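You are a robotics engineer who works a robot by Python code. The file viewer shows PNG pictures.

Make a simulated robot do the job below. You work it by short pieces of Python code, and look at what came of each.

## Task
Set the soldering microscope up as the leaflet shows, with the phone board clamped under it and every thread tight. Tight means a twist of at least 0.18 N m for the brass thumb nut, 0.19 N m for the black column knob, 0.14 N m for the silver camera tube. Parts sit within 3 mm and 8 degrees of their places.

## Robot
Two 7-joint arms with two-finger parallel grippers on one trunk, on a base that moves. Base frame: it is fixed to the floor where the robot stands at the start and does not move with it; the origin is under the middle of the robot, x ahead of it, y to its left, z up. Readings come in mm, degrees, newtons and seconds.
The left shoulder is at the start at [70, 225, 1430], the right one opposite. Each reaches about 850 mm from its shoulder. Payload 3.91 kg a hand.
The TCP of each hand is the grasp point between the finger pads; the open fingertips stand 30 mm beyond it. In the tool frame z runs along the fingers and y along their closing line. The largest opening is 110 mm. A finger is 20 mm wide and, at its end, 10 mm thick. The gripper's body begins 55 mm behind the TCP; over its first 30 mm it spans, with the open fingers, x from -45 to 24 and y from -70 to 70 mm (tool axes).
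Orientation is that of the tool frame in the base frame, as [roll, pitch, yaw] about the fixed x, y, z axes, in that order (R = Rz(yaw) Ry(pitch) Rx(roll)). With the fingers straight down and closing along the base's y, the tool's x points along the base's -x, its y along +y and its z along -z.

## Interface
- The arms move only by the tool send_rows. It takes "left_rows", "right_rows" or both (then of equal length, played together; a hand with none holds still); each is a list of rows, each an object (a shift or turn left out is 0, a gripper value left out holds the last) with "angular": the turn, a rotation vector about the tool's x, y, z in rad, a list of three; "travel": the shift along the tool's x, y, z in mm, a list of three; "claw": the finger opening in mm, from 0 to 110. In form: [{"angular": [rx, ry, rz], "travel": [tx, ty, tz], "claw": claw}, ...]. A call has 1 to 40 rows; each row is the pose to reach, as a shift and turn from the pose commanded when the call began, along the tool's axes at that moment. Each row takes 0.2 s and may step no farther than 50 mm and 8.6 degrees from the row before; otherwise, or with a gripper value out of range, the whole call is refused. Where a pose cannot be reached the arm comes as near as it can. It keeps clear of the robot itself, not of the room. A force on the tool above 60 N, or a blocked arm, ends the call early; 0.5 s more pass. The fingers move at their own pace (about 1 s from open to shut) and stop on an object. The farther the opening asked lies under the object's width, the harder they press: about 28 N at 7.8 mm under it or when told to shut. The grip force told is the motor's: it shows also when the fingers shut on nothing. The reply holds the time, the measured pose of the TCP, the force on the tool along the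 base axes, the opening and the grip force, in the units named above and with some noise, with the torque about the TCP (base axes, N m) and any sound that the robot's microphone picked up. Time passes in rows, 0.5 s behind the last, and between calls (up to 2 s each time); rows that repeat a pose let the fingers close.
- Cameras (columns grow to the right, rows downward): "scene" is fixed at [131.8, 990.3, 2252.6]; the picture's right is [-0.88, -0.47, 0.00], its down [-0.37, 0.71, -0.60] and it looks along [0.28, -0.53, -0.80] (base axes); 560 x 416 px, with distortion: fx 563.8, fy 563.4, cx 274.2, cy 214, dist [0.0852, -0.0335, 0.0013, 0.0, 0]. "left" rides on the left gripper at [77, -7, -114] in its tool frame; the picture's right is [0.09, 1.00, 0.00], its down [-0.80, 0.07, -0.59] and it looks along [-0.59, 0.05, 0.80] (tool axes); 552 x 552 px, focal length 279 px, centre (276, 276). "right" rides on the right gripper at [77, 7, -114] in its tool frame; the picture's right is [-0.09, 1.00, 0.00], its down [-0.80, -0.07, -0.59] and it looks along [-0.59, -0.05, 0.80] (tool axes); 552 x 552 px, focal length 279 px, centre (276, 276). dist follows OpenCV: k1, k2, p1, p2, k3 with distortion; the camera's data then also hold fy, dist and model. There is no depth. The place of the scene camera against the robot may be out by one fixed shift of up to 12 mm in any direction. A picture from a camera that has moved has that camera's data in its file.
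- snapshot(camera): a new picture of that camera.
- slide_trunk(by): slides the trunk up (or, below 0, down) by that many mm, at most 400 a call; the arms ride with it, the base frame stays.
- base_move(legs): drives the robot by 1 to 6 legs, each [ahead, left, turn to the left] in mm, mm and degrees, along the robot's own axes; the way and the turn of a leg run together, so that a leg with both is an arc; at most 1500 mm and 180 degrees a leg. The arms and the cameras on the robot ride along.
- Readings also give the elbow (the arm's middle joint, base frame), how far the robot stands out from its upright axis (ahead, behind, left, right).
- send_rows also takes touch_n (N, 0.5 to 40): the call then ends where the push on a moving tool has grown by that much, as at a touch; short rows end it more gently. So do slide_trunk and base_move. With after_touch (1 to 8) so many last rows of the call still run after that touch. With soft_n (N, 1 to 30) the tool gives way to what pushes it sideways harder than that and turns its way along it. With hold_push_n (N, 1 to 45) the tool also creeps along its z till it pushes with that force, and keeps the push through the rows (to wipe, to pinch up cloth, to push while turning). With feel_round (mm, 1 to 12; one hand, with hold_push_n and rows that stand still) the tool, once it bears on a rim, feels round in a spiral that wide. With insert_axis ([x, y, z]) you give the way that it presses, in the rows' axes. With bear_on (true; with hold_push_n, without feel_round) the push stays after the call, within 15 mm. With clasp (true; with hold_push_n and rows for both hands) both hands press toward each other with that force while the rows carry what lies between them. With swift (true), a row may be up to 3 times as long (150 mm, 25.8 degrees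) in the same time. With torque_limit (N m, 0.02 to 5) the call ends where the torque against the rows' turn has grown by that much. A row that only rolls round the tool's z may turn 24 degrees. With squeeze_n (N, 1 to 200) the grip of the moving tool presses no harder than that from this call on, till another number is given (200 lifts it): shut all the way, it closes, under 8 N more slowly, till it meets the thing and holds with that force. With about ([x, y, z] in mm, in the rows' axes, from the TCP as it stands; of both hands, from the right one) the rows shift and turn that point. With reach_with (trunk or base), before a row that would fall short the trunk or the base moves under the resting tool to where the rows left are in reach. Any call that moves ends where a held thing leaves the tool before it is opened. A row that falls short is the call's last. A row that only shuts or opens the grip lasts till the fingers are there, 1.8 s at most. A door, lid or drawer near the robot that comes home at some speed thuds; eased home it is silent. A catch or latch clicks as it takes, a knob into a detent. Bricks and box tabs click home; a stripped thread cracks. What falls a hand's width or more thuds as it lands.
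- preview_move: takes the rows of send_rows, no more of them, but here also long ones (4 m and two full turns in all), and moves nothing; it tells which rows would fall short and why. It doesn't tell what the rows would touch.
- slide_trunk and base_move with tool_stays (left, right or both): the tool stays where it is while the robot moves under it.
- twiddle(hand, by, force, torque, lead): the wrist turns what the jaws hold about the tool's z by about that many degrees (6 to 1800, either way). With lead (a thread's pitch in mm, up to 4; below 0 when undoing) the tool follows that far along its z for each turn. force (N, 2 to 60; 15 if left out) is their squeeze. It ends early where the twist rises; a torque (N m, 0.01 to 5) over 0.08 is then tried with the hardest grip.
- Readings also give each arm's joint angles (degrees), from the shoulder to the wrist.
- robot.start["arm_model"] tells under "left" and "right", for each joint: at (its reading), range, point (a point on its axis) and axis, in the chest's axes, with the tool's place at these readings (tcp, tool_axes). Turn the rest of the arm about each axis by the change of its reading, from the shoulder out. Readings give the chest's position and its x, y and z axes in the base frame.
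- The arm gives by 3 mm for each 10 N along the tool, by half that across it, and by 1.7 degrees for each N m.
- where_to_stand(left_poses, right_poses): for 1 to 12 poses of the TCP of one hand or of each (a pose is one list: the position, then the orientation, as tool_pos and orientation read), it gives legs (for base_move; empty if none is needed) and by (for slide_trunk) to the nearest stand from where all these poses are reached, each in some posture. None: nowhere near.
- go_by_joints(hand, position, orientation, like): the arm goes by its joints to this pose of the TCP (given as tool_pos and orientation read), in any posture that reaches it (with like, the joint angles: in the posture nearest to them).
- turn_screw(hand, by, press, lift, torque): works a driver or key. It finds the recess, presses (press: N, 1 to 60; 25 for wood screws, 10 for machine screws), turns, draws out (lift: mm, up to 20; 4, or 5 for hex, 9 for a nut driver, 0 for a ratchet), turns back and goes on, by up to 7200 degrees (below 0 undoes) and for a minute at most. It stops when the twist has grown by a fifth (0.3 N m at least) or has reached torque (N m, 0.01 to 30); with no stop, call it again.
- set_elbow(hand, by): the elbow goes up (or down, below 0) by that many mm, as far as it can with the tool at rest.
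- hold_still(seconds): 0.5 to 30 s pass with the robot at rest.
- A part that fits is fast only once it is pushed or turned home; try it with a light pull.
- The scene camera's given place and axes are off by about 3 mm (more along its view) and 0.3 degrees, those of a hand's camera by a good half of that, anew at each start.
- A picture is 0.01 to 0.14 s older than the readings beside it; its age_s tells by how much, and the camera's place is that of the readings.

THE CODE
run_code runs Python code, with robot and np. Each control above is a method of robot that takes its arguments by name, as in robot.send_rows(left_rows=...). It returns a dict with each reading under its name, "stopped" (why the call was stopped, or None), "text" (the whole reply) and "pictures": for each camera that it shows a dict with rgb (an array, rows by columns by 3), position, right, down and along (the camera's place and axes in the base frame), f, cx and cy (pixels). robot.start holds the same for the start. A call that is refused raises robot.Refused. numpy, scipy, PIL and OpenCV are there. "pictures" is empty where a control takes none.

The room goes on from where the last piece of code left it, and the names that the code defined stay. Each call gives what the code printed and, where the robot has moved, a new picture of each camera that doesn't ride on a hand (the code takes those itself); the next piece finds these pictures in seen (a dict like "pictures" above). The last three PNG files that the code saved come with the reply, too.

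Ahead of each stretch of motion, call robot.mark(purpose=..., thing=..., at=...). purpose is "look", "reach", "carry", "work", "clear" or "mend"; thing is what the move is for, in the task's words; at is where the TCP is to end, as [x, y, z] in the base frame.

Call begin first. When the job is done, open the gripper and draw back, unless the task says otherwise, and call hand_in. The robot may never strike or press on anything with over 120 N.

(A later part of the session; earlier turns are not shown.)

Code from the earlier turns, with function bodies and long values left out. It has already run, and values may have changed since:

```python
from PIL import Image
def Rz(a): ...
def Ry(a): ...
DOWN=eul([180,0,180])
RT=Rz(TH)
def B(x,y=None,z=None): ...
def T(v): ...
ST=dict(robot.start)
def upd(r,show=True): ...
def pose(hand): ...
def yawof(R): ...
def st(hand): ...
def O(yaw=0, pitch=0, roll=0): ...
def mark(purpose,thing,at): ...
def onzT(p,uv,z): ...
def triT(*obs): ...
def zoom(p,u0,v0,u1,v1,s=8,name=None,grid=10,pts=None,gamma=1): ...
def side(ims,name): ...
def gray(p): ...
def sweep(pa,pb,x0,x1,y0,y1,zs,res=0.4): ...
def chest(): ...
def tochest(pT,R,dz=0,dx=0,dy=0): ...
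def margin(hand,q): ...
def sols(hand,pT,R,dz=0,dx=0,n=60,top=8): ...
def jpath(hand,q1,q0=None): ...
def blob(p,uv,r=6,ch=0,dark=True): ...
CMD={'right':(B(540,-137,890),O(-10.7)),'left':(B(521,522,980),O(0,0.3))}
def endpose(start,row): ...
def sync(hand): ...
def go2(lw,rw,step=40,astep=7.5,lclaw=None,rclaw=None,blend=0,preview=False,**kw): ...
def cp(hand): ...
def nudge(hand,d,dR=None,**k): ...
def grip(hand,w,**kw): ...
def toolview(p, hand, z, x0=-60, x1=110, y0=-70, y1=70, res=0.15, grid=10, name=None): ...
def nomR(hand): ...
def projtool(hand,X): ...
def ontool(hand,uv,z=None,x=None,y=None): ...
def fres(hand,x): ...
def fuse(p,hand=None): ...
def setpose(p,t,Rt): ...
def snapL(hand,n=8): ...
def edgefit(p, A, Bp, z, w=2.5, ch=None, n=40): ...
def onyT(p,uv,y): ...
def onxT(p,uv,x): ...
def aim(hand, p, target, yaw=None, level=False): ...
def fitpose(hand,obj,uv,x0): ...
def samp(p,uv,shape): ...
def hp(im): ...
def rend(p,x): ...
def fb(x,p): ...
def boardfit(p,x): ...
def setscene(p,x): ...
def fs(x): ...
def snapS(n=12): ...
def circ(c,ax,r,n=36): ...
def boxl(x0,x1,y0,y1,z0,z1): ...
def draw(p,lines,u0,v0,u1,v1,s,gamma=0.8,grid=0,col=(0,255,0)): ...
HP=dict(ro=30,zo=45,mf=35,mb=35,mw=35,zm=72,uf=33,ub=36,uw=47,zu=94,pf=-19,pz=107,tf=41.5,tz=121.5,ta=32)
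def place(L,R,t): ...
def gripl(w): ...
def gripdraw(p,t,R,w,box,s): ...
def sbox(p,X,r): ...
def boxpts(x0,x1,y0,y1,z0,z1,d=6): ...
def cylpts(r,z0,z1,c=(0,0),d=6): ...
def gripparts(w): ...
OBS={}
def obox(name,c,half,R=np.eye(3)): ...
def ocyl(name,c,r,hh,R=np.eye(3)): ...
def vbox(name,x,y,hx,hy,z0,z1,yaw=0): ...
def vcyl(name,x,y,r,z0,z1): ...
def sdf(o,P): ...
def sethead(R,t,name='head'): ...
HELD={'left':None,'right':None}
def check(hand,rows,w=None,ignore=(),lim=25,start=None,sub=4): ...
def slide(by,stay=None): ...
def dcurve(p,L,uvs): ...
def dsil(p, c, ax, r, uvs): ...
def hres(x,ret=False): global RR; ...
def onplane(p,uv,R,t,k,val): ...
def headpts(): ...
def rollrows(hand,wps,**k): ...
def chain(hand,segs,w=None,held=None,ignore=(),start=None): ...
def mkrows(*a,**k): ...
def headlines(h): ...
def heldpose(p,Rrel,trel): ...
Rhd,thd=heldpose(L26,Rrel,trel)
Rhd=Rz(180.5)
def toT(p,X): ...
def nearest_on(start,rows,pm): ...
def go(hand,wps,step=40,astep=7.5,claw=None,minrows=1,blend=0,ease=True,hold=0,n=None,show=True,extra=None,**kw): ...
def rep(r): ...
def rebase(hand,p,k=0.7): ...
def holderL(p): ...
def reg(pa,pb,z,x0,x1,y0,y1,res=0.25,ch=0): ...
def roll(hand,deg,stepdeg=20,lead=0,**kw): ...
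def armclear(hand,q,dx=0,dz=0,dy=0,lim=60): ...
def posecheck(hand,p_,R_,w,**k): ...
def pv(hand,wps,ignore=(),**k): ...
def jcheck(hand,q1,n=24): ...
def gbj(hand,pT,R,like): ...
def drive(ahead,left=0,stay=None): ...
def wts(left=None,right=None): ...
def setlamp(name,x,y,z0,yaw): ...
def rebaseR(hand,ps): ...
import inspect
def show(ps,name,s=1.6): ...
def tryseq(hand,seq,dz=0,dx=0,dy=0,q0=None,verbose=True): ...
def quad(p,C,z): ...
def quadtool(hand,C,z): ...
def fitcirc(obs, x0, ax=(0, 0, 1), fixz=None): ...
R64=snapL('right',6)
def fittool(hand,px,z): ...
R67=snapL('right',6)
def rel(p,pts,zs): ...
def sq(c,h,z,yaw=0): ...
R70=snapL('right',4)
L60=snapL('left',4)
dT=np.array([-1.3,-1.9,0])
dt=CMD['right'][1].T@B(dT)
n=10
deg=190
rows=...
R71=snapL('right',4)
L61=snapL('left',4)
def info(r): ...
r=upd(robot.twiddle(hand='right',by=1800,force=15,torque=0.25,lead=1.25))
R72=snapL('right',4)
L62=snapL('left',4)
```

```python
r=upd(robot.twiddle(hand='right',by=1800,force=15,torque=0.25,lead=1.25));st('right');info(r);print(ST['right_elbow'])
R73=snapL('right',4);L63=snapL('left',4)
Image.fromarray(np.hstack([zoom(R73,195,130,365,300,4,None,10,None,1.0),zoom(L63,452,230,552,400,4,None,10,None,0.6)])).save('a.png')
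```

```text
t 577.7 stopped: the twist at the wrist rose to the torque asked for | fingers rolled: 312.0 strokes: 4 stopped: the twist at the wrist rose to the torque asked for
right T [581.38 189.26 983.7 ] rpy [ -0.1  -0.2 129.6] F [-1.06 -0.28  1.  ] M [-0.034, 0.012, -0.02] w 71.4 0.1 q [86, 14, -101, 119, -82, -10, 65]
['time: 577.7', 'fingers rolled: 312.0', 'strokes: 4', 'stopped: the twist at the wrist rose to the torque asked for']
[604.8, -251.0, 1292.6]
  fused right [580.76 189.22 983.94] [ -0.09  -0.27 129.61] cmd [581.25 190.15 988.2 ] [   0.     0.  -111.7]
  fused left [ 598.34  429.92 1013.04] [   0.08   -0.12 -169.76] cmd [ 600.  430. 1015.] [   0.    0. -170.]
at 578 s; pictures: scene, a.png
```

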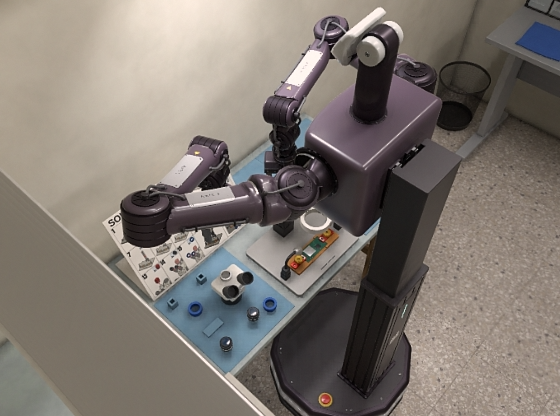

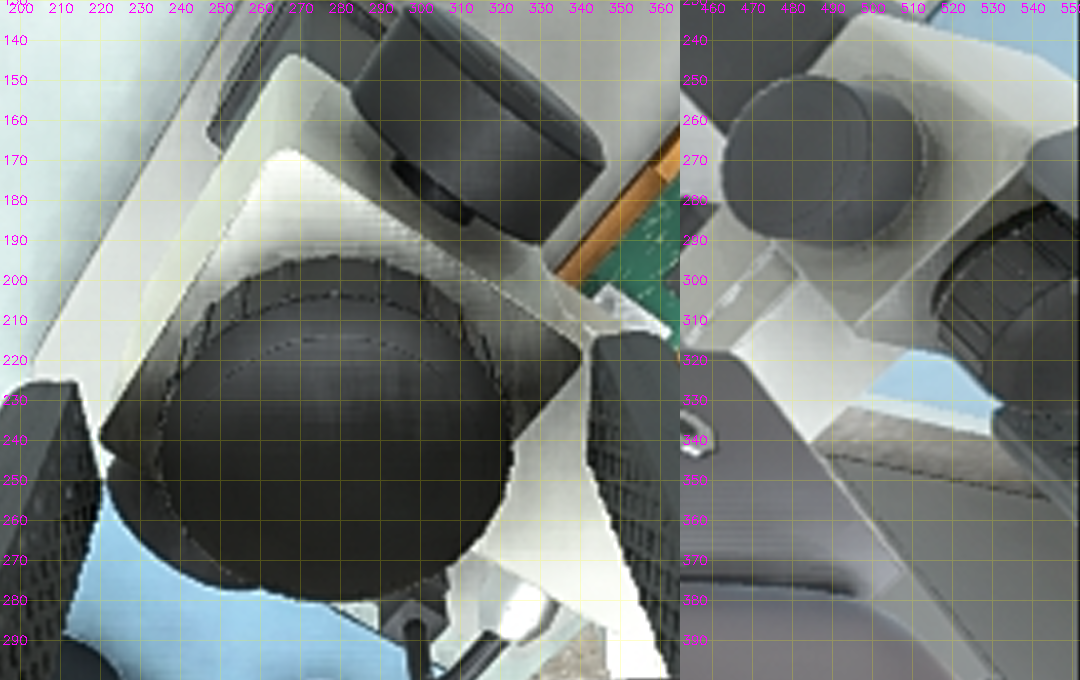

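```python
CMD['right']=(R73['ft'].copy(),O(129.6));HELD['right']=None
vcyl('knob',581,189.5,24,946,970)
def Ot(yaw,tilt): return RT@Ry(-tilt)@Rz(yaw)@DOWN
print(T(Ot(-90,34.5)[:,2]),T(Ot(-90,34.5)[:,0]))
axo=np.array([-np.sin(np.radians(34.5)),0,np.cos(np.radians(34.5))])
mL=np.array([408,219.5,988.]);mR=np.array([408,159.5,988.])
Lp=[((539,470,900),O(-180)),((539,470,815),O(-180)),((539,470,1010),O(-180)),((456,189.5,1012),O(-180)),((456,189.5,954),O(-180)),
    ((434.7,482.9,780),O(-90)),(mL+axo*80,Ot(-90,34.5)),(mL+axo*35,Ot(-90,34.5)),((426.4,600.2,780),O(-90)),(mR+axo*80,Ot(-90,34.5)),(mR+axo*35,Ot(-90,34.5)),((581.5,578.8,757),O(-90))]
Rp=[((542,-228,770),O(90)),((470,189.5,1030),O(230)),((470,189.5,1005),O(140)),((470,189.5,1005),O(50)),((485.5,-35.8,770),O(90)),((470,189.5,1075),O(90))]
wts(left=[(np.array(a,float),b) for a,b in Lp],right=[(np.array(a,float),b) for a,b in Rp])
wts(left=[(np.array(a,float),b) for a,b in Lp[:5]],right=[(np.array(a,float),b) for a,b in Rp])
wts(left=[(np.array(a,float),b) for a,b in Lp[5:]])
for dx,dz in((-236,0),(-186,0),(-236,-40)):
    tryseq('left',Lp,dz,dx);tryseq('right',Rp,dz,dx)
```

```text
[ 0.57  0.   -0.82] [-0.  1. -0.]
legs: None; by: None
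legs: [[-150.0, -150.0, 0.0]]; by: 0.0
legs: [[-150.0, -150.0, 0.0]]; by: -400.0
left dz 0 dx -236 dy 0
     [539, 470, 900] [0.0, 0.0, -180.0] (True, 15, [97, 42, -132, 89, -53, 6, -43])
     [539, 470, 815] [0.0, 0.0, -180.0] (True, 13, [85, 36, -133, 77, -44, 5, -44])
     [539, 470, 1010] [0.0, 0.0, -180.0] (True, 17, [112, 47, -129, 98, -65, 11, -41])
     [456.0, 190.0, 1012.0] [0.0, 0.0, -180.0] (True, 15, [103, 11, -112, 102, -68, 9, 0])
     [456.0, 190.0, 954.0] [0.0, 0.0, -180.0] (True, 20, [97, 8, -117, 98, -63, 3, -2])
     [435.0, 483.0, 780.0] [0.0, 0.0, -90.0] (True, 21, [75, 50, -126, 93, -43, -12, 41])
     [363.0, 220.0, 1054.0] [35.0, 0.0, -90.0] (True, 3, [117, -6, -113, 138, -81, -21, 144])
     [388.0, 220.0, 1017.0] [35.0, 0.0, -90.0] (True, 8, [113, -6, -121, 131, -75, -28, 137])
     [426.0, 600.0, 780.0] [0.0, 0.0, -90.0] (True, 3, [85, 57, -144, 87, -32, -1, 31])
     [363.0, 160.0, 1054.0] [35.0, 0.0, -90.0] (True, 3, [117, -15, -109, 127, -81, -16, 142])
     [388.0, 160.0, 1017.0] [35.0, 0.0, -90.0] (True, 7, [113, -15, -117, 122, -75, -22, 137])
     [582.0, 579.0, 757.0] [0.0, 0.0, -90.0] (True, 3, [74, 29, -144, 46, -30, 25, 39])
right dz 0 dx -236 dy 0
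     [542, -228, 770] [0.0, 0.0, 90.0] (True, 32, [67, 44, -115, 53, -47, 9, 16])
     [470.0, 190.0, 1030.0] [0.0, 0.0, -130.0] (True, 15, [105, 11, -112, 101, -69, 11, -52])
     [470.0, 190.0, 1005.0] [0.0, 0.0, 140.0] (True, 7, [94, 13, -104, 97, -77, 2, 33])
     [470.0, 190.0, 1005.0] [0.0, 0.0, 50.0] (True, 3, [90, 14, -99, 96, -81, -1, 122])
     [486.0, -36.0, 770.0] [0.0, 0.0, 90.0] (True, 22, [74, 35, -125, 81, -45, -7, 47])
     [470.0, 190.0, 1075.0] [0.0, 0.0, 90.0] (True, 3, [102, 14, -100, 100, -81, 11, 86])
left dz 0 dx -186 dy 0
     [539, 470, 900] [0.0, 0.0, -180.0] (True, 13, [99, 49, -133, 101, -53, -1, -40])
     [539, 470, 815] [0.0, 0.0, -180.0] (True, 12, [86, 42, -134, 89, -43, -2, -43])
     [539, 470, 1010] [0.0, 0.0, -180.0] (True, 16, [114, 54, -130, 110, -67, 6, -38])
     [456.0, 190.0, 1012.0] [0.0, 0.0, -180.0] (True, 15, [103, 11, -111, 111, -68, 6, 9])
     [456.0, 190.0, 954.0] [0.0, 0.0, -180.0] (True, 20, [97, 9, -117, 107, -63, 0, 7])
     [435.0, 483.0, 780.0] [0.0, 0.0, -90.0] (True, 15, [76, 54, -131, 101, -39, -17, 42])
     [363.0, 220.0, 1054.0] [35.0, 0.0, -90.0] (False, 3, [122, -19, -108, 141, -81, -15, 159])
     [388.0, 220.0, 1017.0] [35.0, 0.0, -90.0] (True, 4, [118, -18, -119, 137, -76, -24, 154])
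     [426.0, 600.0, 780.0] [0.0, 0.0, -90.0] (True, 3, [84, 65, -144, 95, -31, -7, 28])
     [363.0, 160.0, 1054.0] [35.0, 0.0, -90.0] (False, 3, [120, -20, -105, 132, -81, -12, 152])
     [388.0, 160.0, 1017.0] [35.0, 0.0, -90.0] (False, 3, [111, -20, -113, 126, -81, -21, 147])
     [582.0, 579.0, 757.0] [0.0, 0.0, -90.0] (True, 3, [78, 37, -144, 63, -30, 15, 39])
right dz 0 dx -186 dy 0
     [542, -228, 770] [0.0, 0.0, 90.0] (True, 30, [68, 53, -116, 68, -44, 3, 19])
     [470.0, 190.0, 1030.0] [0.0, 0.0, -130.0] (True, 12, [103, 13, -108, 110, -72, 7, -44])
     [470.0, 190.0, 1005.0] [0.0, 0.0, 140.0] (True, 5, [93, 15, -102, 107, -78, -1, 42])
     [470.0, 190.0, 1005.0] [0.0, 0.0, 50.0] (True, 3, [90, 15, -99, 107, -81, -3, 131])
     [486.0, -36.0, 770.0] [0.0, 0.0, 90.0] (True, 19, [74, 40, -127, 91, -43, -13, 50])
     [470.0, 190.0, 1075.0] [0.0, 0.0, 90.0] (True, 3, [102, 16, -98, 111, -81, 9, 95])
left dz -40 dx -236 dy 0
     [539, 470, 900] [0.0, 0.0, -180.0] (True, 16, [102, 44, -131, 93, -58, 7, -42])
     [539, 470, 815] [0.0, 0.0, -180.0] (True, 14, [90, 39, -132, 83, -48, 5, -44])
     [539, 470, 1010] [0.0, 0.0, -180.0] (True, 13, [116, 48, -127, 100, -70, 14, -42])
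     [456.0, 190.0, 1012.0] [0.0, 0.0, -180.0] (True, 13, [108, 12, -110, 104, -70, 13, 1])
     [456.0, 190.0, 954.0] [0.0, 0.0, -180.0] (True, 18, [102, 10, -115, 101, -66, 7, 0])
     [435.0, 483.0, 780.0] [0.0, 0.0, -90.0] (True, 19, [81, 54, -127, 99, -47, -12, 43])
     [363.0, 220.0, 1054.0] [35.0, 0.0, -90.0] (True, 3, [124, -2, -106, 141, -80, -13, 142])
     [388.0, 220.0, 1017.0] [35.0, 0.0, -90.0] (True, 8, [119, -2, -115, 135, -76, -21, 136])
     [426.0, 600.0, 780.0] [0.0, 0.0, -90.0] (True, 3, [92, 63, -144, 94, -38, -2, 30])
     [363.0, 160.0, 1054.0] [35.0, 0.0, -90.0] (True, 3, [123, -11, -103, 130, -81, -9, 140])
     [388.0, 160.0, 1017.0] [35.0, 0.0, -90.0] (True, 8, [119, -12, -112, 125, -76, -16, 136])
     [582.0, 579.0, 757.0] [0.0, 0.0, -90.0] (True, 3, [82, 33, -144, 56, -34, 22, 38])
right dz -40 dx -236 dy 0
     [542, -228, 770] [0.0, 0.0, 90.0] (True, 32, [72, 49, -114, 62, -52, 6, 17])
     [470.0, 190.0, 1030.0] [0.0, 0.0, -130.0] (True, 10, [108, 13, -107, 102, -74, 14, -52])
     [470.0, 190.0, 1005.0] [0.0, 0.0, 140.0] (True, 3, [97, 14, -100, 99, -81, 6, 34])
     [470.0, 190.0, 1005.0] [0.0, 0.0, 50.0] (True, 3, [97, 14, -100, 99, -81, 6, 124])
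     [486.0, -36.0, 770.0] [0.0, 0.0, 90.0] (True, 20, [81, 38, -127, 88, -47, -6, 51])
     [470.0, 190.0, 1075.0] [0.0, 0.0, 90.0] (True, 3, [109, 14, -100, 101, -81, 17, 86])
at 578 s; pictures: scene
```

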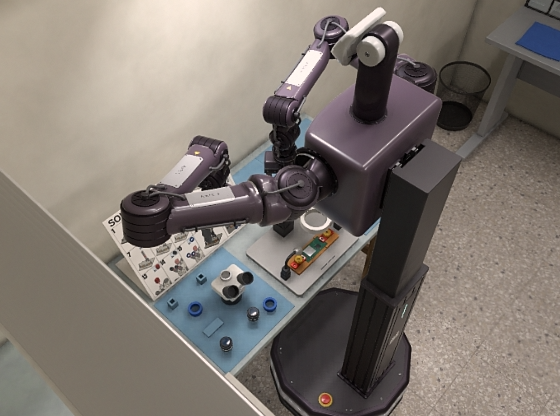

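```python
mark('clear','black column knob',[581,189,1035])
p=cp('right')
w=[(np.array([p[0],p[1],1035]),None)]
if pv('right',w,ignore=('bracket',))>4:
    go('right',w,step=25)
    R74=snapL('right',4)
    mark('reach','microscope head',[539,470,815])
    r=drive(-236,0,stay='both');print(r['stopped'])
    L64=snapL('left',6);R75=snapL('right',4);show([L64,R75],'a.png')
```

```text
3 rows: every row is in reach
clear: right [(11.4, 'fingers', 'knob', 'row 1/3'), (18.5, 'fingers', 'column', 'row 1/3')]
t 579.0 stopped: None | 
right T [ 579.97  188.36 1035.3 ] rpy [ -0.   -0.1 129.5] F [ 0.61 -0.35  0.2 ] M [0.0, 0.0, -0.02] w 71.4 0.0 q [101, 13, -102, 124, -76, 3, 71]
  fused right [ 580.44  188.51 1035.46] [ -0.09  -0.23 129.49] cmd [ 580.76  189.22 1035.  ] [  0.    0.  129.6]
t 584.3 stopped: None | 
base [ 46.76 194.88   0.  ] -15.3
left T [ 601.17  427.56 1013.2 ] rpy [   0.1    0.  -170.1] F [-0.13  0.48 -0.6 ] M [-0.003, 0.01, -0.03] w 100.4 0.0 q [107, 35, -125, 85, -66, 16, -31]
right T [ 582.79  187.46 1035.7 ] rpy [ -0.   -0.1 129.4] F [ 0.46 -0.19  0.3 ] M [0.054, -0.048, -0.02] w 71.4 0.1 q [102, 6, -112, 74, -73, 17, 29]
None
  fused left [ 600.17  427.9  1012.9 ] [   0.11   -0.07 -170.07] cmd [ 601.17  427.56 1013.2 ] [   0.    0. -170.]
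  fused right [ 582.91  187.27 1035.83] [ -0.02  -0.2  129.38] cmd [ 582.79  187.46 1035.7 ] [  0.    0.  129.6]
at 584 s; pictures: scene, a.png
```

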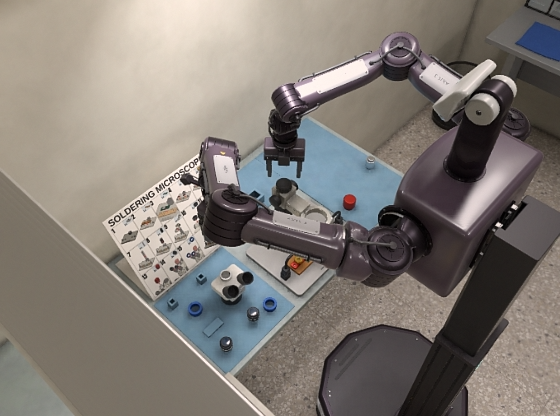

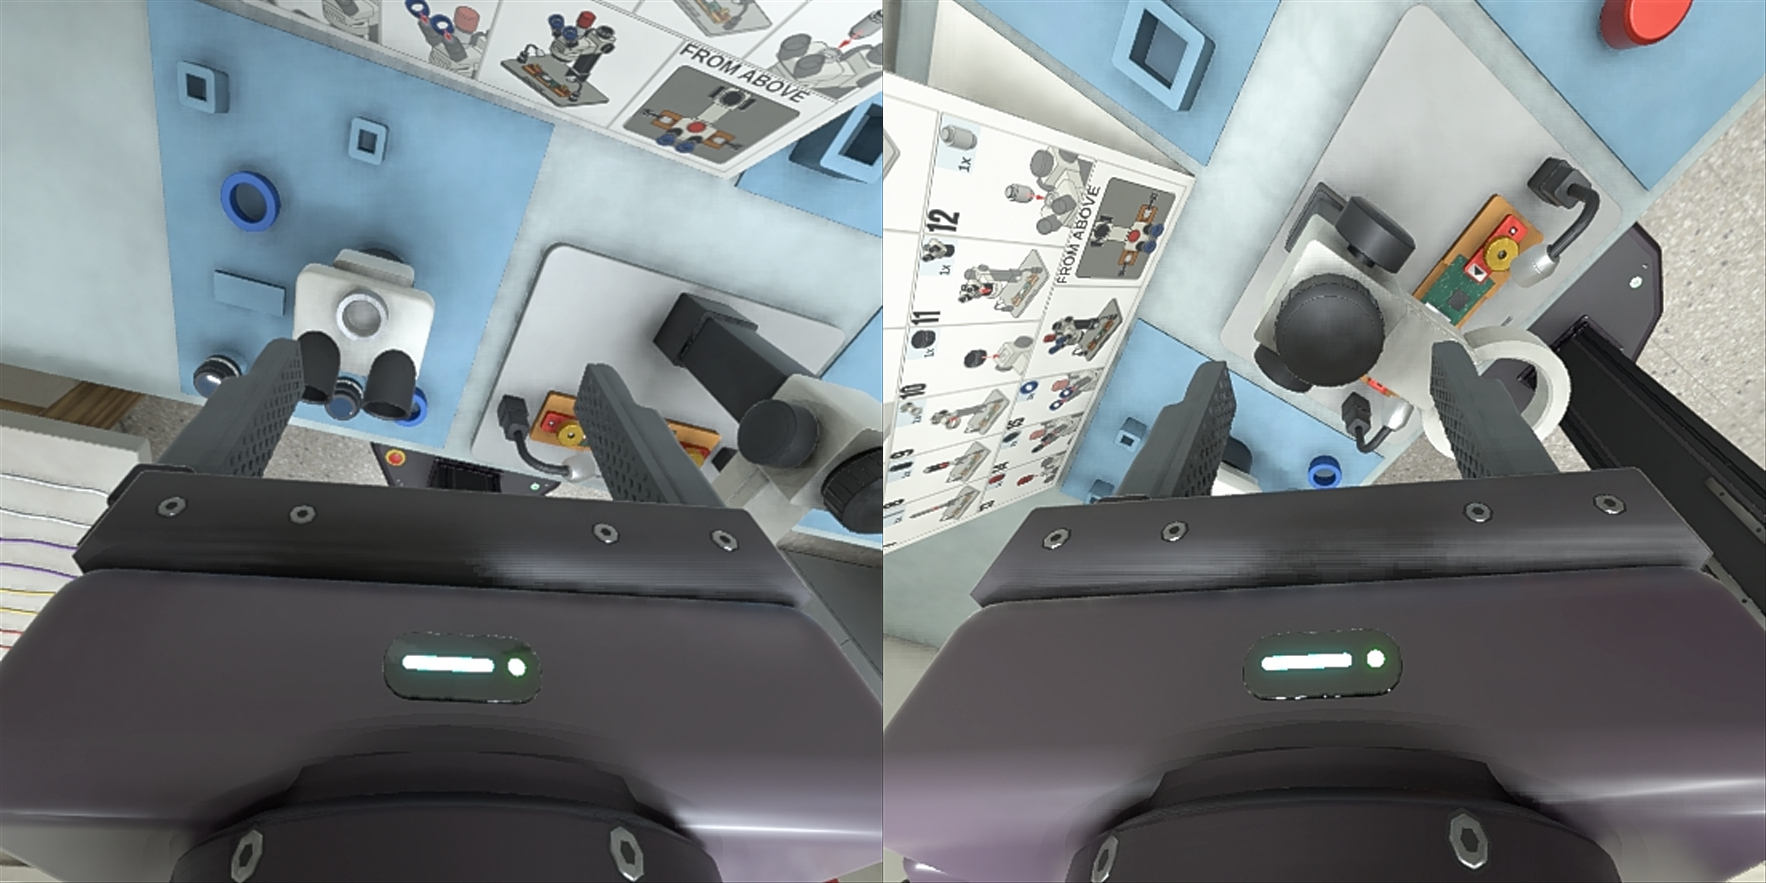

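```python
CMD['left']=(L64['ft'].copy(),O(-170));CMD['right']=(R75['ft'].copy(),O(129.5))
print(HP,thd,yawof(RT@Rhd@DOWN) if False else '')
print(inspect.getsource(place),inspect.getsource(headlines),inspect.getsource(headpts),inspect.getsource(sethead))
lw=[(np.array([545,468,960]),O(-179.5),110),(np.array([536,470.4,905]),None)];rw=[(np.array([565,-20,1030]),O(110)),(np.array([542,-228,850]),O(90),56)]
d1=pv('left',lw,blend=40);d2=pv('right',rw,blend=40)
go2(lw,rw,blend=40,preview=True)
Image.fromarray(draw(L64,place(headlines(HP),Rhd,thd),160,140,300,280,6)).save('a.png')
```

```text
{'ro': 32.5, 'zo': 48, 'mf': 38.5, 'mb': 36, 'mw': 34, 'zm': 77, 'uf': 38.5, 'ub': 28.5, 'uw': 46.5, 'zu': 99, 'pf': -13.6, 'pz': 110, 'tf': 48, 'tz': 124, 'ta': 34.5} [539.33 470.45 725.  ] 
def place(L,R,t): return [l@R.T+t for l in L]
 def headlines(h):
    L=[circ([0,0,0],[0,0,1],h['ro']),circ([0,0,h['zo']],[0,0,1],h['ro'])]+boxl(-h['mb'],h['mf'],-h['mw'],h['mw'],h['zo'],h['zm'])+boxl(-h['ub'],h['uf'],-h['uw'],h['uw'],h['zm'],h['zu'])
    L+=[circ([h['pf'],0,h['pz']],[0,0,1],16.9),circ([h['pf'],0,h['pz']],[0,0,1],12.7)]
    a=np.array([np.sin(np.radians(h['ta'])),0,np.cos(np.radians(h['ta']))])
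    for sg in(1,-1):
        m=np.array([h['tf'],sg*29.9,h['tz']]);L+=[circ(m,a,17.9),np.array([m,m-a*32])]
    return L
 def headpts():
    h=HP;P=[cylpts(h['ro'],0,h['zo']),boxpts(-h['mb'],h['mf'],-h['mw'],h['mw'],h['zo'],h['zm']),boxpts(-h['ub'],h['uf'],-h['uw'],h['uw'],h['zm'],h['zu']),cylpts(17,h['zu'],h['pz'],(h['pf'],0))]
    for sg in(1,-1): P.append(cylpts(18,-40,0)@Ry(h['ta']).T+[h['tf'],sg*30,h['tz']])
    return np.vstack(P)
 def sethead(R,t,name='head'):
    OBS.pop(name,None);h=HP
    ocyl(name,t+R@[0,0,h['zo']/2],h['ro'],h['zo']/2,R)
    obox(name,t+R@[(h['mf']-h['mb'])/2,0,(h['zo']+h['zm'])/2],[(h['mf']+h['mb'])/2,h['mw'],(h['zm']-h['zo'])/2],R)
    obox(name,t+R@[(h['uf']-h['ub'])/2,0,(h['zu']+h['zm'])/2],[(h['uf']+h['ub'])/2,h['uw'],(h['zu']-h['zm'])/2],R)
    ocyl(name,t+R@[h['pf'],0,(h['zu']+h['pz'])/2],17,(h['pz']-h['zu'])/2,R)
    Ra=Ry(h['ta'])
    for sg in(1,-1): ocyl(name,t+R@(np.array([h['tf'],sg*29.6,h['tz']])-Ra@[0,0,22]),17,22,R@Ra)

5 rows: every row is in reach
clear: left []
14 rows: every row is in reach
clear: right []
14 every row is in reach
at 584 s; pictures: scene, a.png
```

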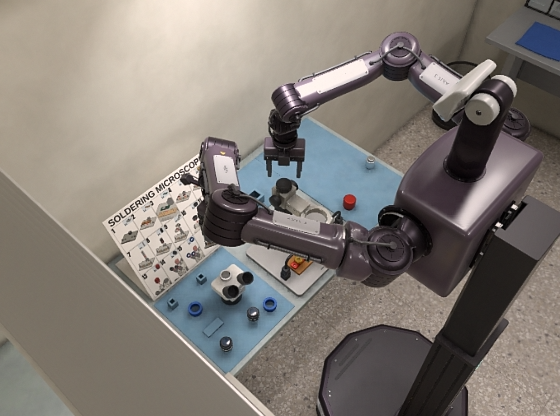

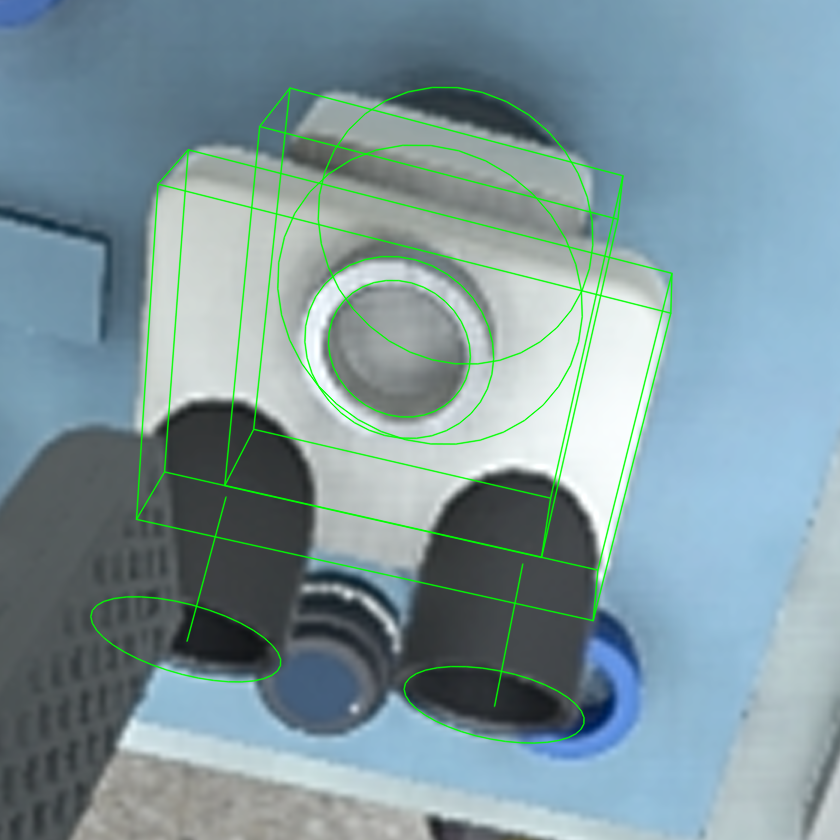

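```python
go2(lw,rw,blend=40)
L65=snapL('left',6);R76=snapL('right',6);show([L65,R76],'a.png')
Image.fromarray(draw(L65,place(headlines(HP),Rhd,thd),170,110,390,330,4.5)).save('b.png')
```

```text
t 587.6 stopped: None | 
left T [535.55 470.42 906.9 ] rpy [  -0.1    0.1 -179.3] F [-0.12 -0.34  0.6 ] M [-0.012, 0.007, 0.02] w 110.1 0.1 q [93, 47, -124, 91, -58, 1, -45]
right T [ 539.66 -228.73  847.6 ] rpy [ 0.2 -0.1 89.9] F [0.77 0.62 0.6 ] M [-0.017, -0.015, 0.0] w 55.6 0.1 q [84, 53, -124, 71, -51, 8, 22]
  fused left [536.07 470.52 906.23] [  -0.14    0.02 -179.38] cmd [536.  470.4 905. ] [   0.     0.  -179.5]
  fused right [ 539.39 -229.1   848.7 ] [ 0.21 -0.17 89.93] cmd [ 542. -228.  850.] [ 0.  0. 90.]
at 588 s; pictures: scene, a.png, b.png
```

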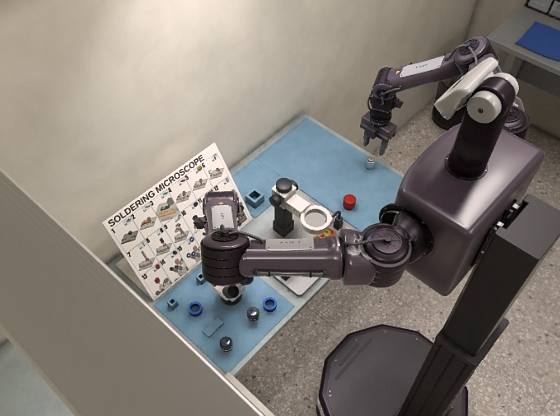

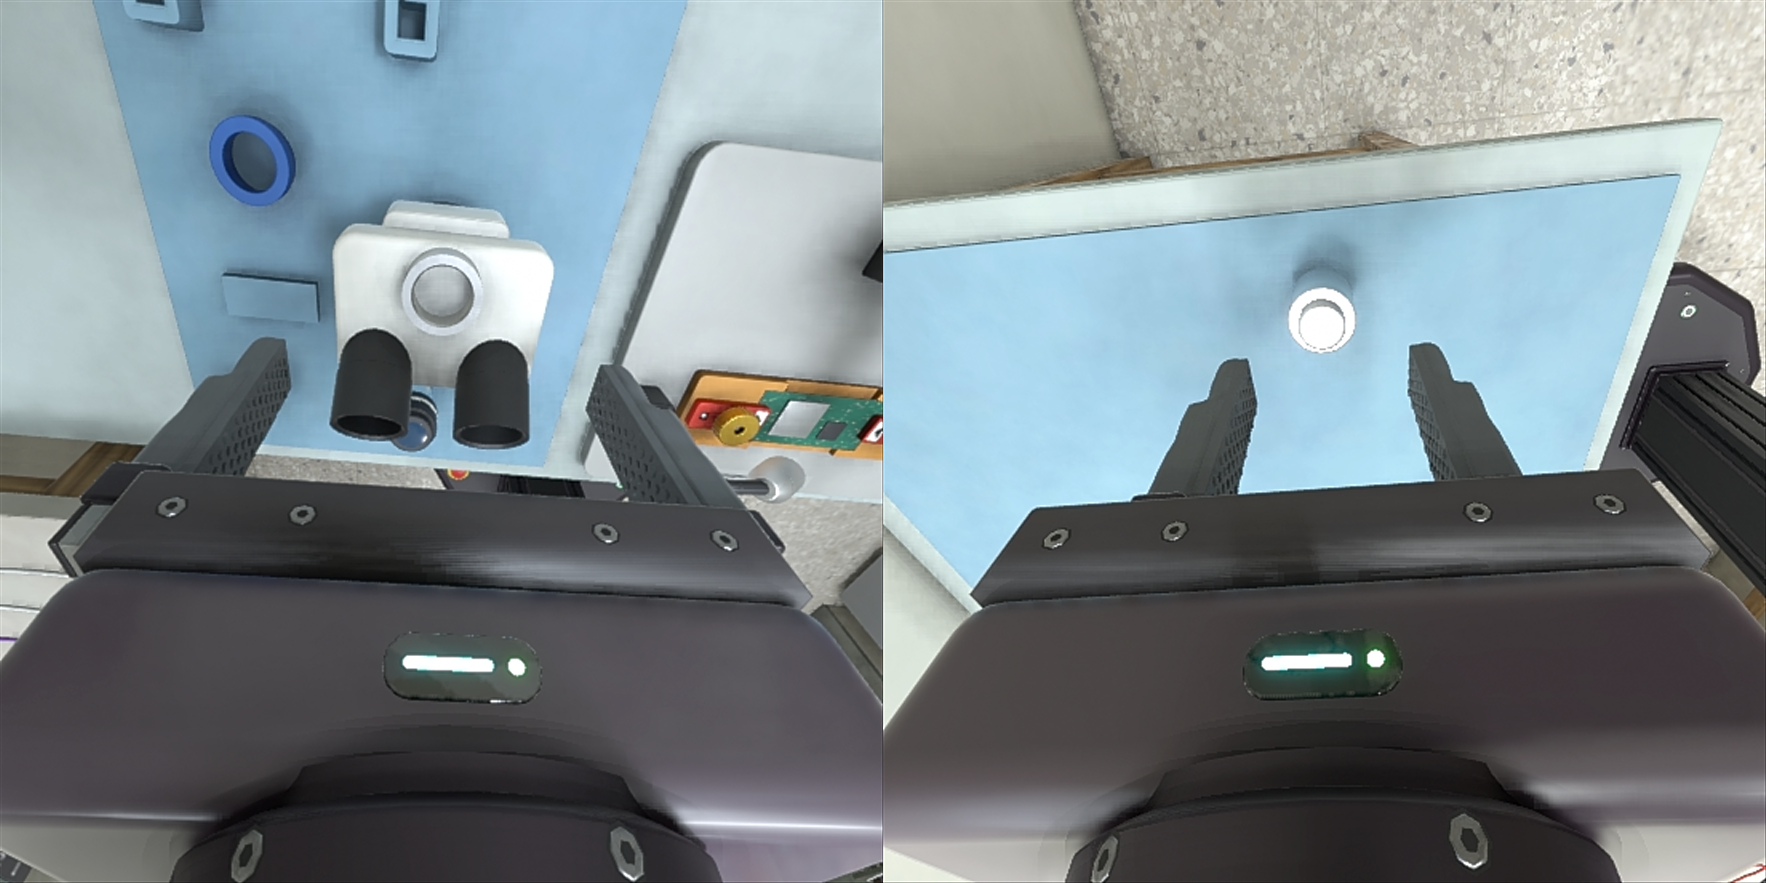

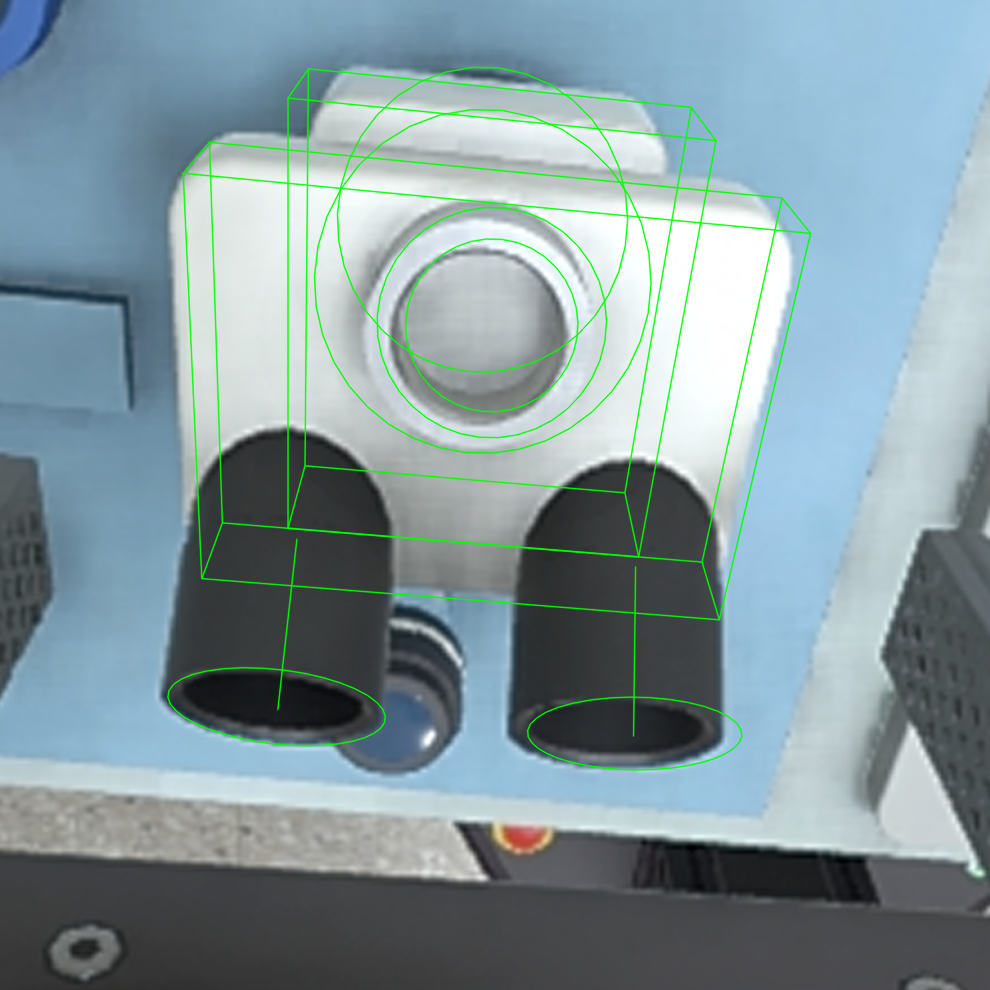

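```python
f=lambda x,y:(170+x/4.5,110+y/4.5)
pin=[f(481,250),f(545,277),f(570,335),f(545,398),f(480,424),f(415,398),f(392,335),f(418,275)]
for z in (833,835,837): fitcirc([(L65,pin)],[552,470,z,12.7],fixz=z)
for a,b in ((f(169,215),f(183,490)),(f(793,265),f(750,490))): print(onzT(L65,a,824),onzT(L65,b,824))
print(onzT(L65,f(272,706),849),onzT(L65,f(617,733),849))
print(onzT(L65,f(240,131),802),onzT(L65,f(715,179),802))
```

```text
[550.25 471.87 833.    13.25] rms 0.11952367690989328
[550.92 471.94 835.    13.11] rms 0.11824888278660531
[551.58 472.01 837.    12.96] rms 0.11697408866330053
[561.35 519.45 824.  ] [517.12 519.16 824.  ]
[563.44 425.59 824.  ] [526.62 423.73 824.  ]
[491.68 500.8  849.  ] [491.92 442.93 849.  ]
[569.49 512.24 802.  ] [569.94 435.62 802.  ]
at 588 s; pictures: none, as the robot has not moved
```

```python
thd=np.array([538.0,472.0,725]);Rhd=Rz(180.3);sethead(Rhd,thd)
w=[(np.array([534.8,471.9,875]),O(-179.8)),(np.array([534.8,471.9,817]),None)]
d=pv('left',w,step=20)
if d>3:
    r=go('left',w,step=20)
    L66=snapL('left',4)
    if r['stopped'] is None and np.linalg.norm(ST['left_force'])<3:
        grip('left',0)
        L67=snapL('left',6);show([L66,L67],'a.png')
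```

```text
6 rows: every row is in reach
clear: left [(8.4, 'fingers', 'head', 'row 4/6'), (13.7, 'body', 'head', 'row 6/6')]
t 589.2 stopped: None | 
left T [535.14 471.56 816.8 ] rpy [  -0.1   -0.1 -179.9] F [-0.35  0.53  0.1 ] M [0.001, -0.041, 0.0] w 110.1 0.2 q [81, 40, -125, 80, -49, 0, -48]
  fused left [535.62 470.74 816.92] [  -0.11   -0.11 -179.94] cmd [534.8 471.9 817. ] [   0.     0.  -179.8]
t 590.4 stopped: None | 
left T [535.77 471.93 817.8 ] rpy [  -0.     0.1 -179.9] F [2.24 0.91 1.6 ] M [0.014, 0.066, -0.02] w 96.0 27.9 q [81, 41, -125, 80, -49, 0, -48]
  fused left [536.29 471.69 817.55] [   0.02    0.07 -179.89] cmd [534.8 471.9 817. ] [   0.     0.  -179.8]
at 590 s; pictures: scene, a.png
```

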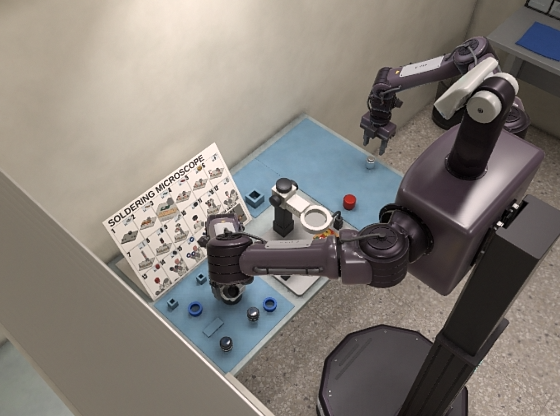

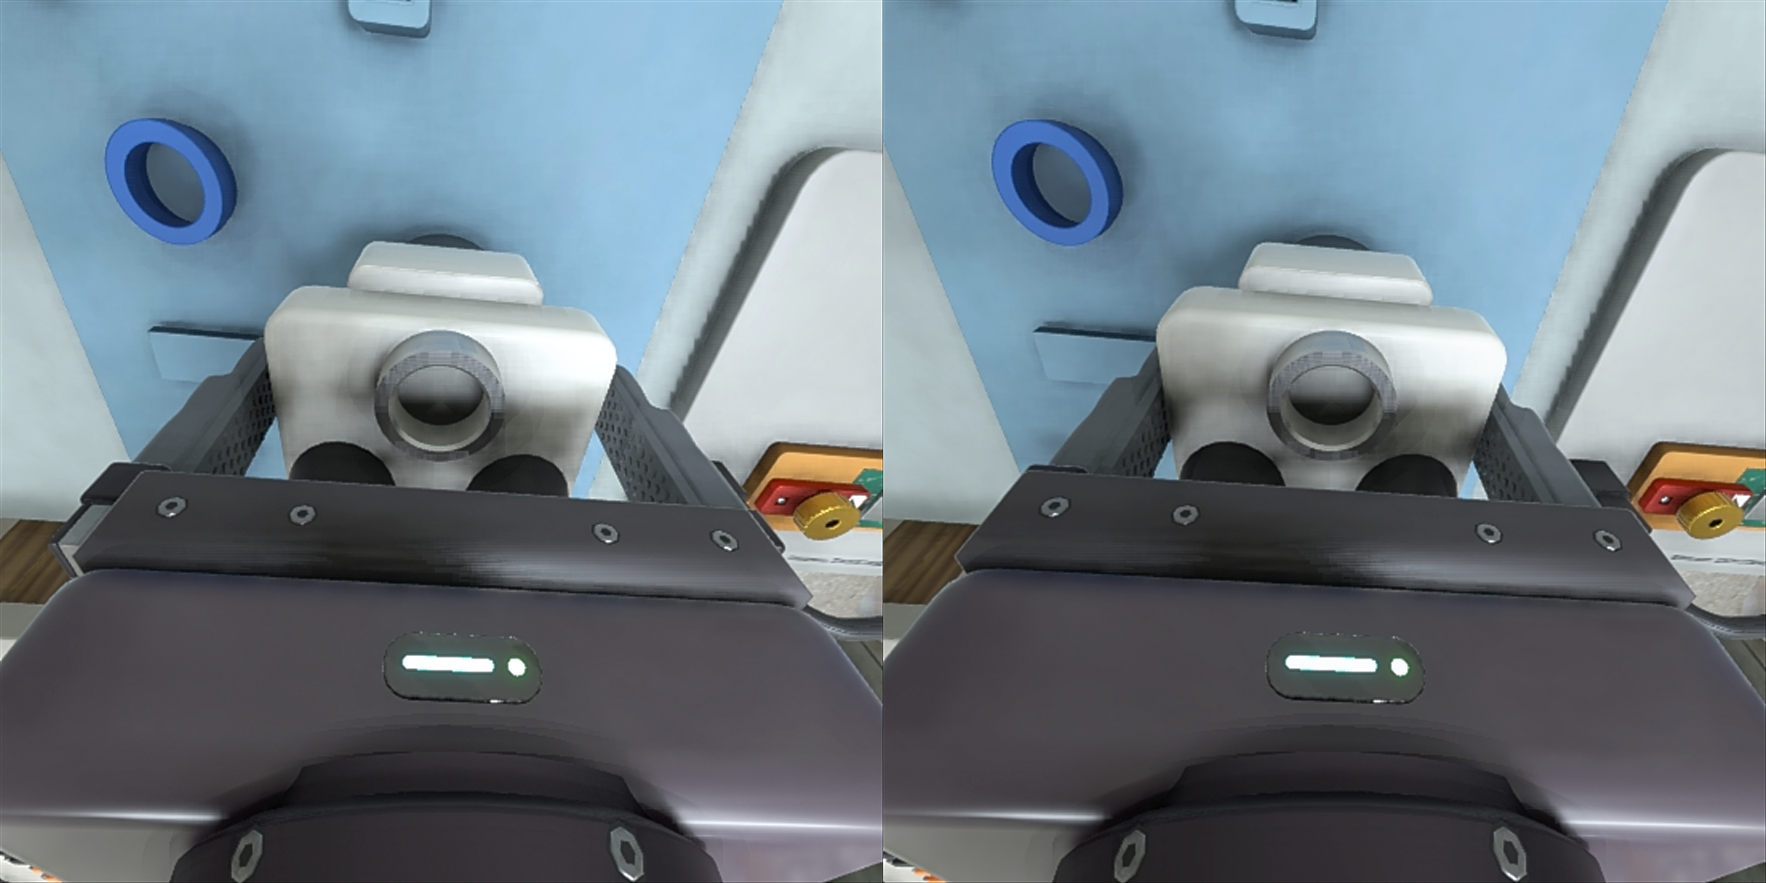

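```python
OBS.pop('head');Rt_=RT.T@L67['fR'];HELD['left']=((headpts()@Rhd.T+thd)-T(L67['ft']))@Rt_
mark('carry','microscope head',[453,190,956])
p=cp('left')
r=go('left',[(p+[0,0,35],None)],step=12,hold=2);print(r.get('left_mean force'))
L68=snapL('left',6)
Image.fromarray(np.hstack([zoom(L67,190,130,370,320,5,None,10,None,1.0),zoom(L68,190,130,370,320,5,None,10,None,1.0)])).save('a.png')
```

```text
t 592.5 stopped: None | 
left T [535.77 471.52 851.9 ] rpy [  -0.     0.  -179.9] F [ 0.1   0.03 -9.7 ] M [0.01, -0.039, 0.0] w 96.0 28.1 q [87, 43, -126, 86, -52, 0, -46]
[0.03, -0.2, -9.54]
  fused left [535.9  470.7  852.16] [  -0.02   -0.02 -179.87] cmd [534.8 471.9 852. ] [   0.     0.  -179.8]
at 593 s; pictures: scene, a.png
```

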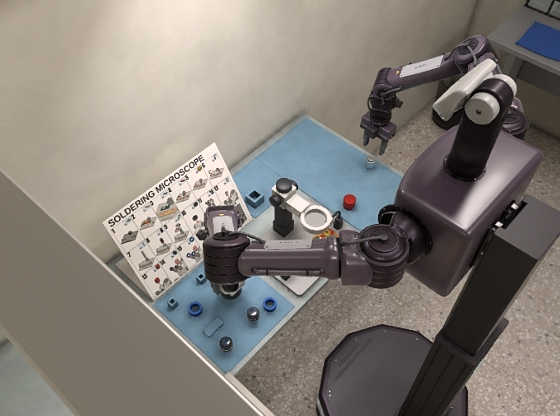

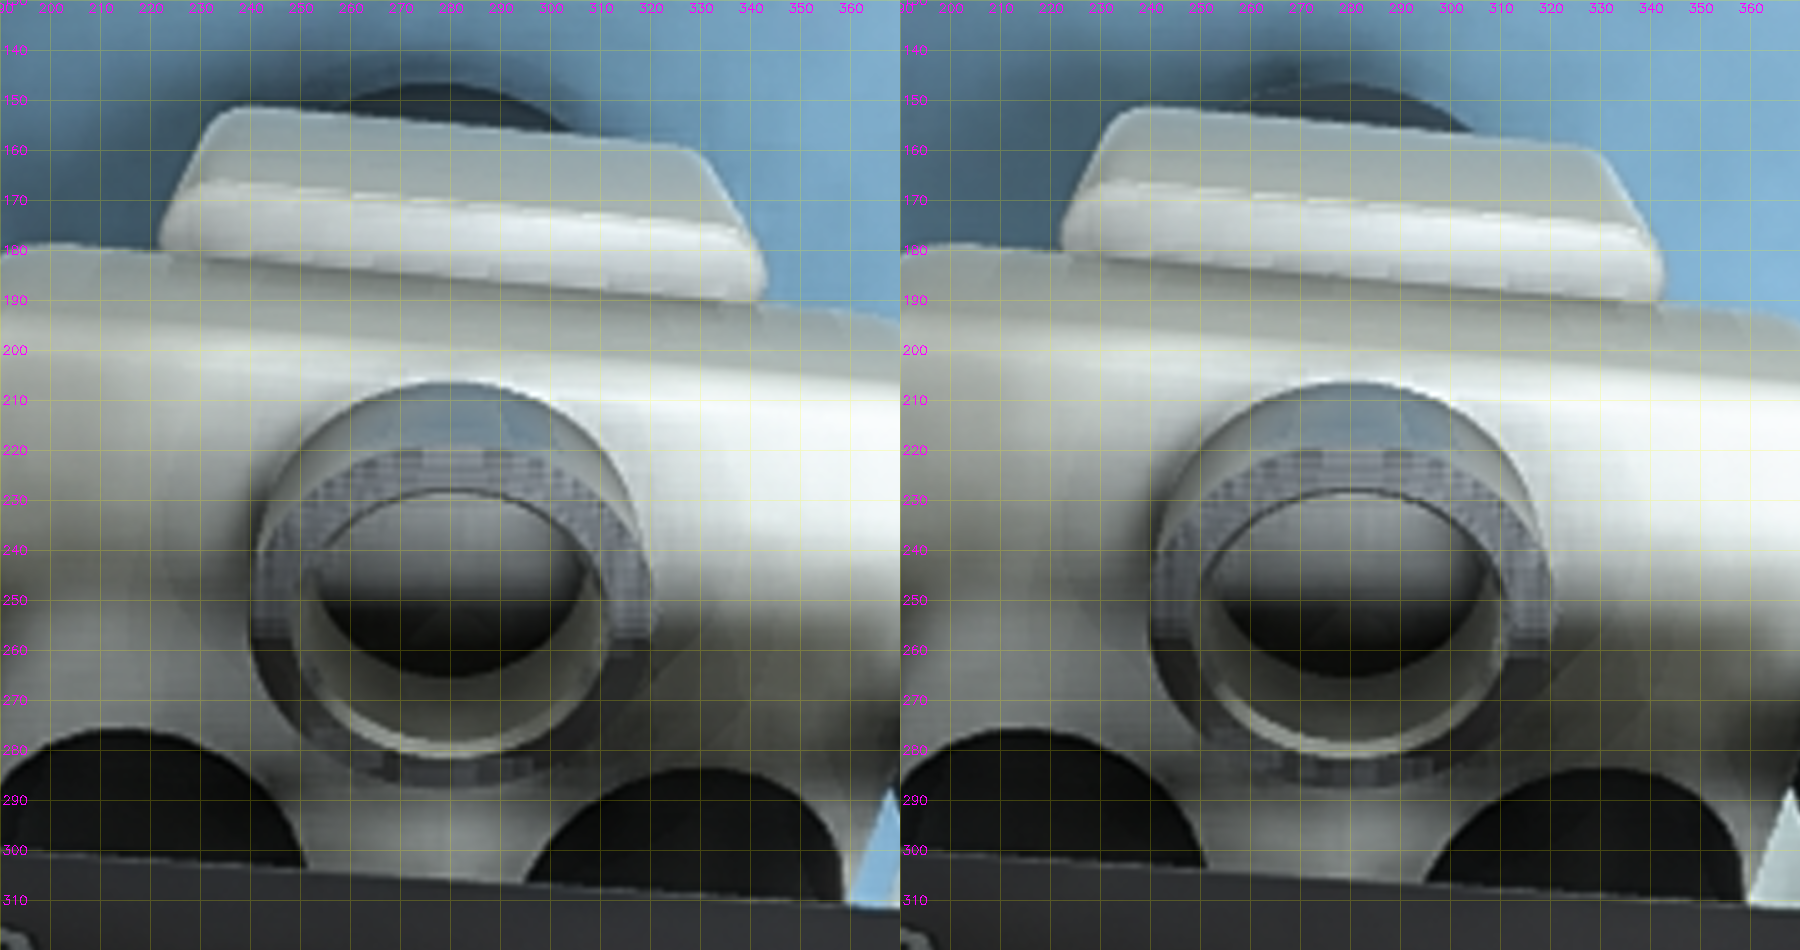

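```python
ob=[(279,146.6),(270,146.9),(262,149),(257,151.5),(288,148),(297,151.5),(304,156)]
for z in (90,92.5): fittool('left',ob,z);print(ontool('left',(279,146.6),z=z))
pq=[(280,227.7),(298,232.5),(309,245),(311,256),(303,273),(280,281.7),(257,273),(248.5,255),(251,244),(262,232.5)]
for z in (-19,-17.5,-16): fittool('left',pq,z)
print(ontool('left',(240,151),z=44.5),ontool('left',(325,159),z=44.5))
Image.fromarray(np.hstack([zoom(R67,85,190,215,305,6,None,10,None,1.3),zoom(R64,230,200,350,315,6,None,10,None,1.3)])).save('a.png')
S7=snapS();zoom(S7,265,170,345,240,10,'b.png',10)
```

```text
z 90 [ 3.68 -0.01 31.67] rms 0.06271094409473996
[35.28 -1.35 90.  ]
z 92.5 [ 2.79  0.08 32.06] rms 0.06347853894535879
[34.77 -1.28 92.5 ]
z -19 [16.47 -0.25 12.72] rms 0.10313552186878466
z -17.5 [15.52 -0.14 12.92] rms 0.10475978969036613
z -16 [14.58 -0.03 13.12] rms 0.10638405751194428
[ 40.52 -23.1   44.5 ] [40.48 22.71 44.5 ]
at 593 s; pictures: a.png, b.png
```

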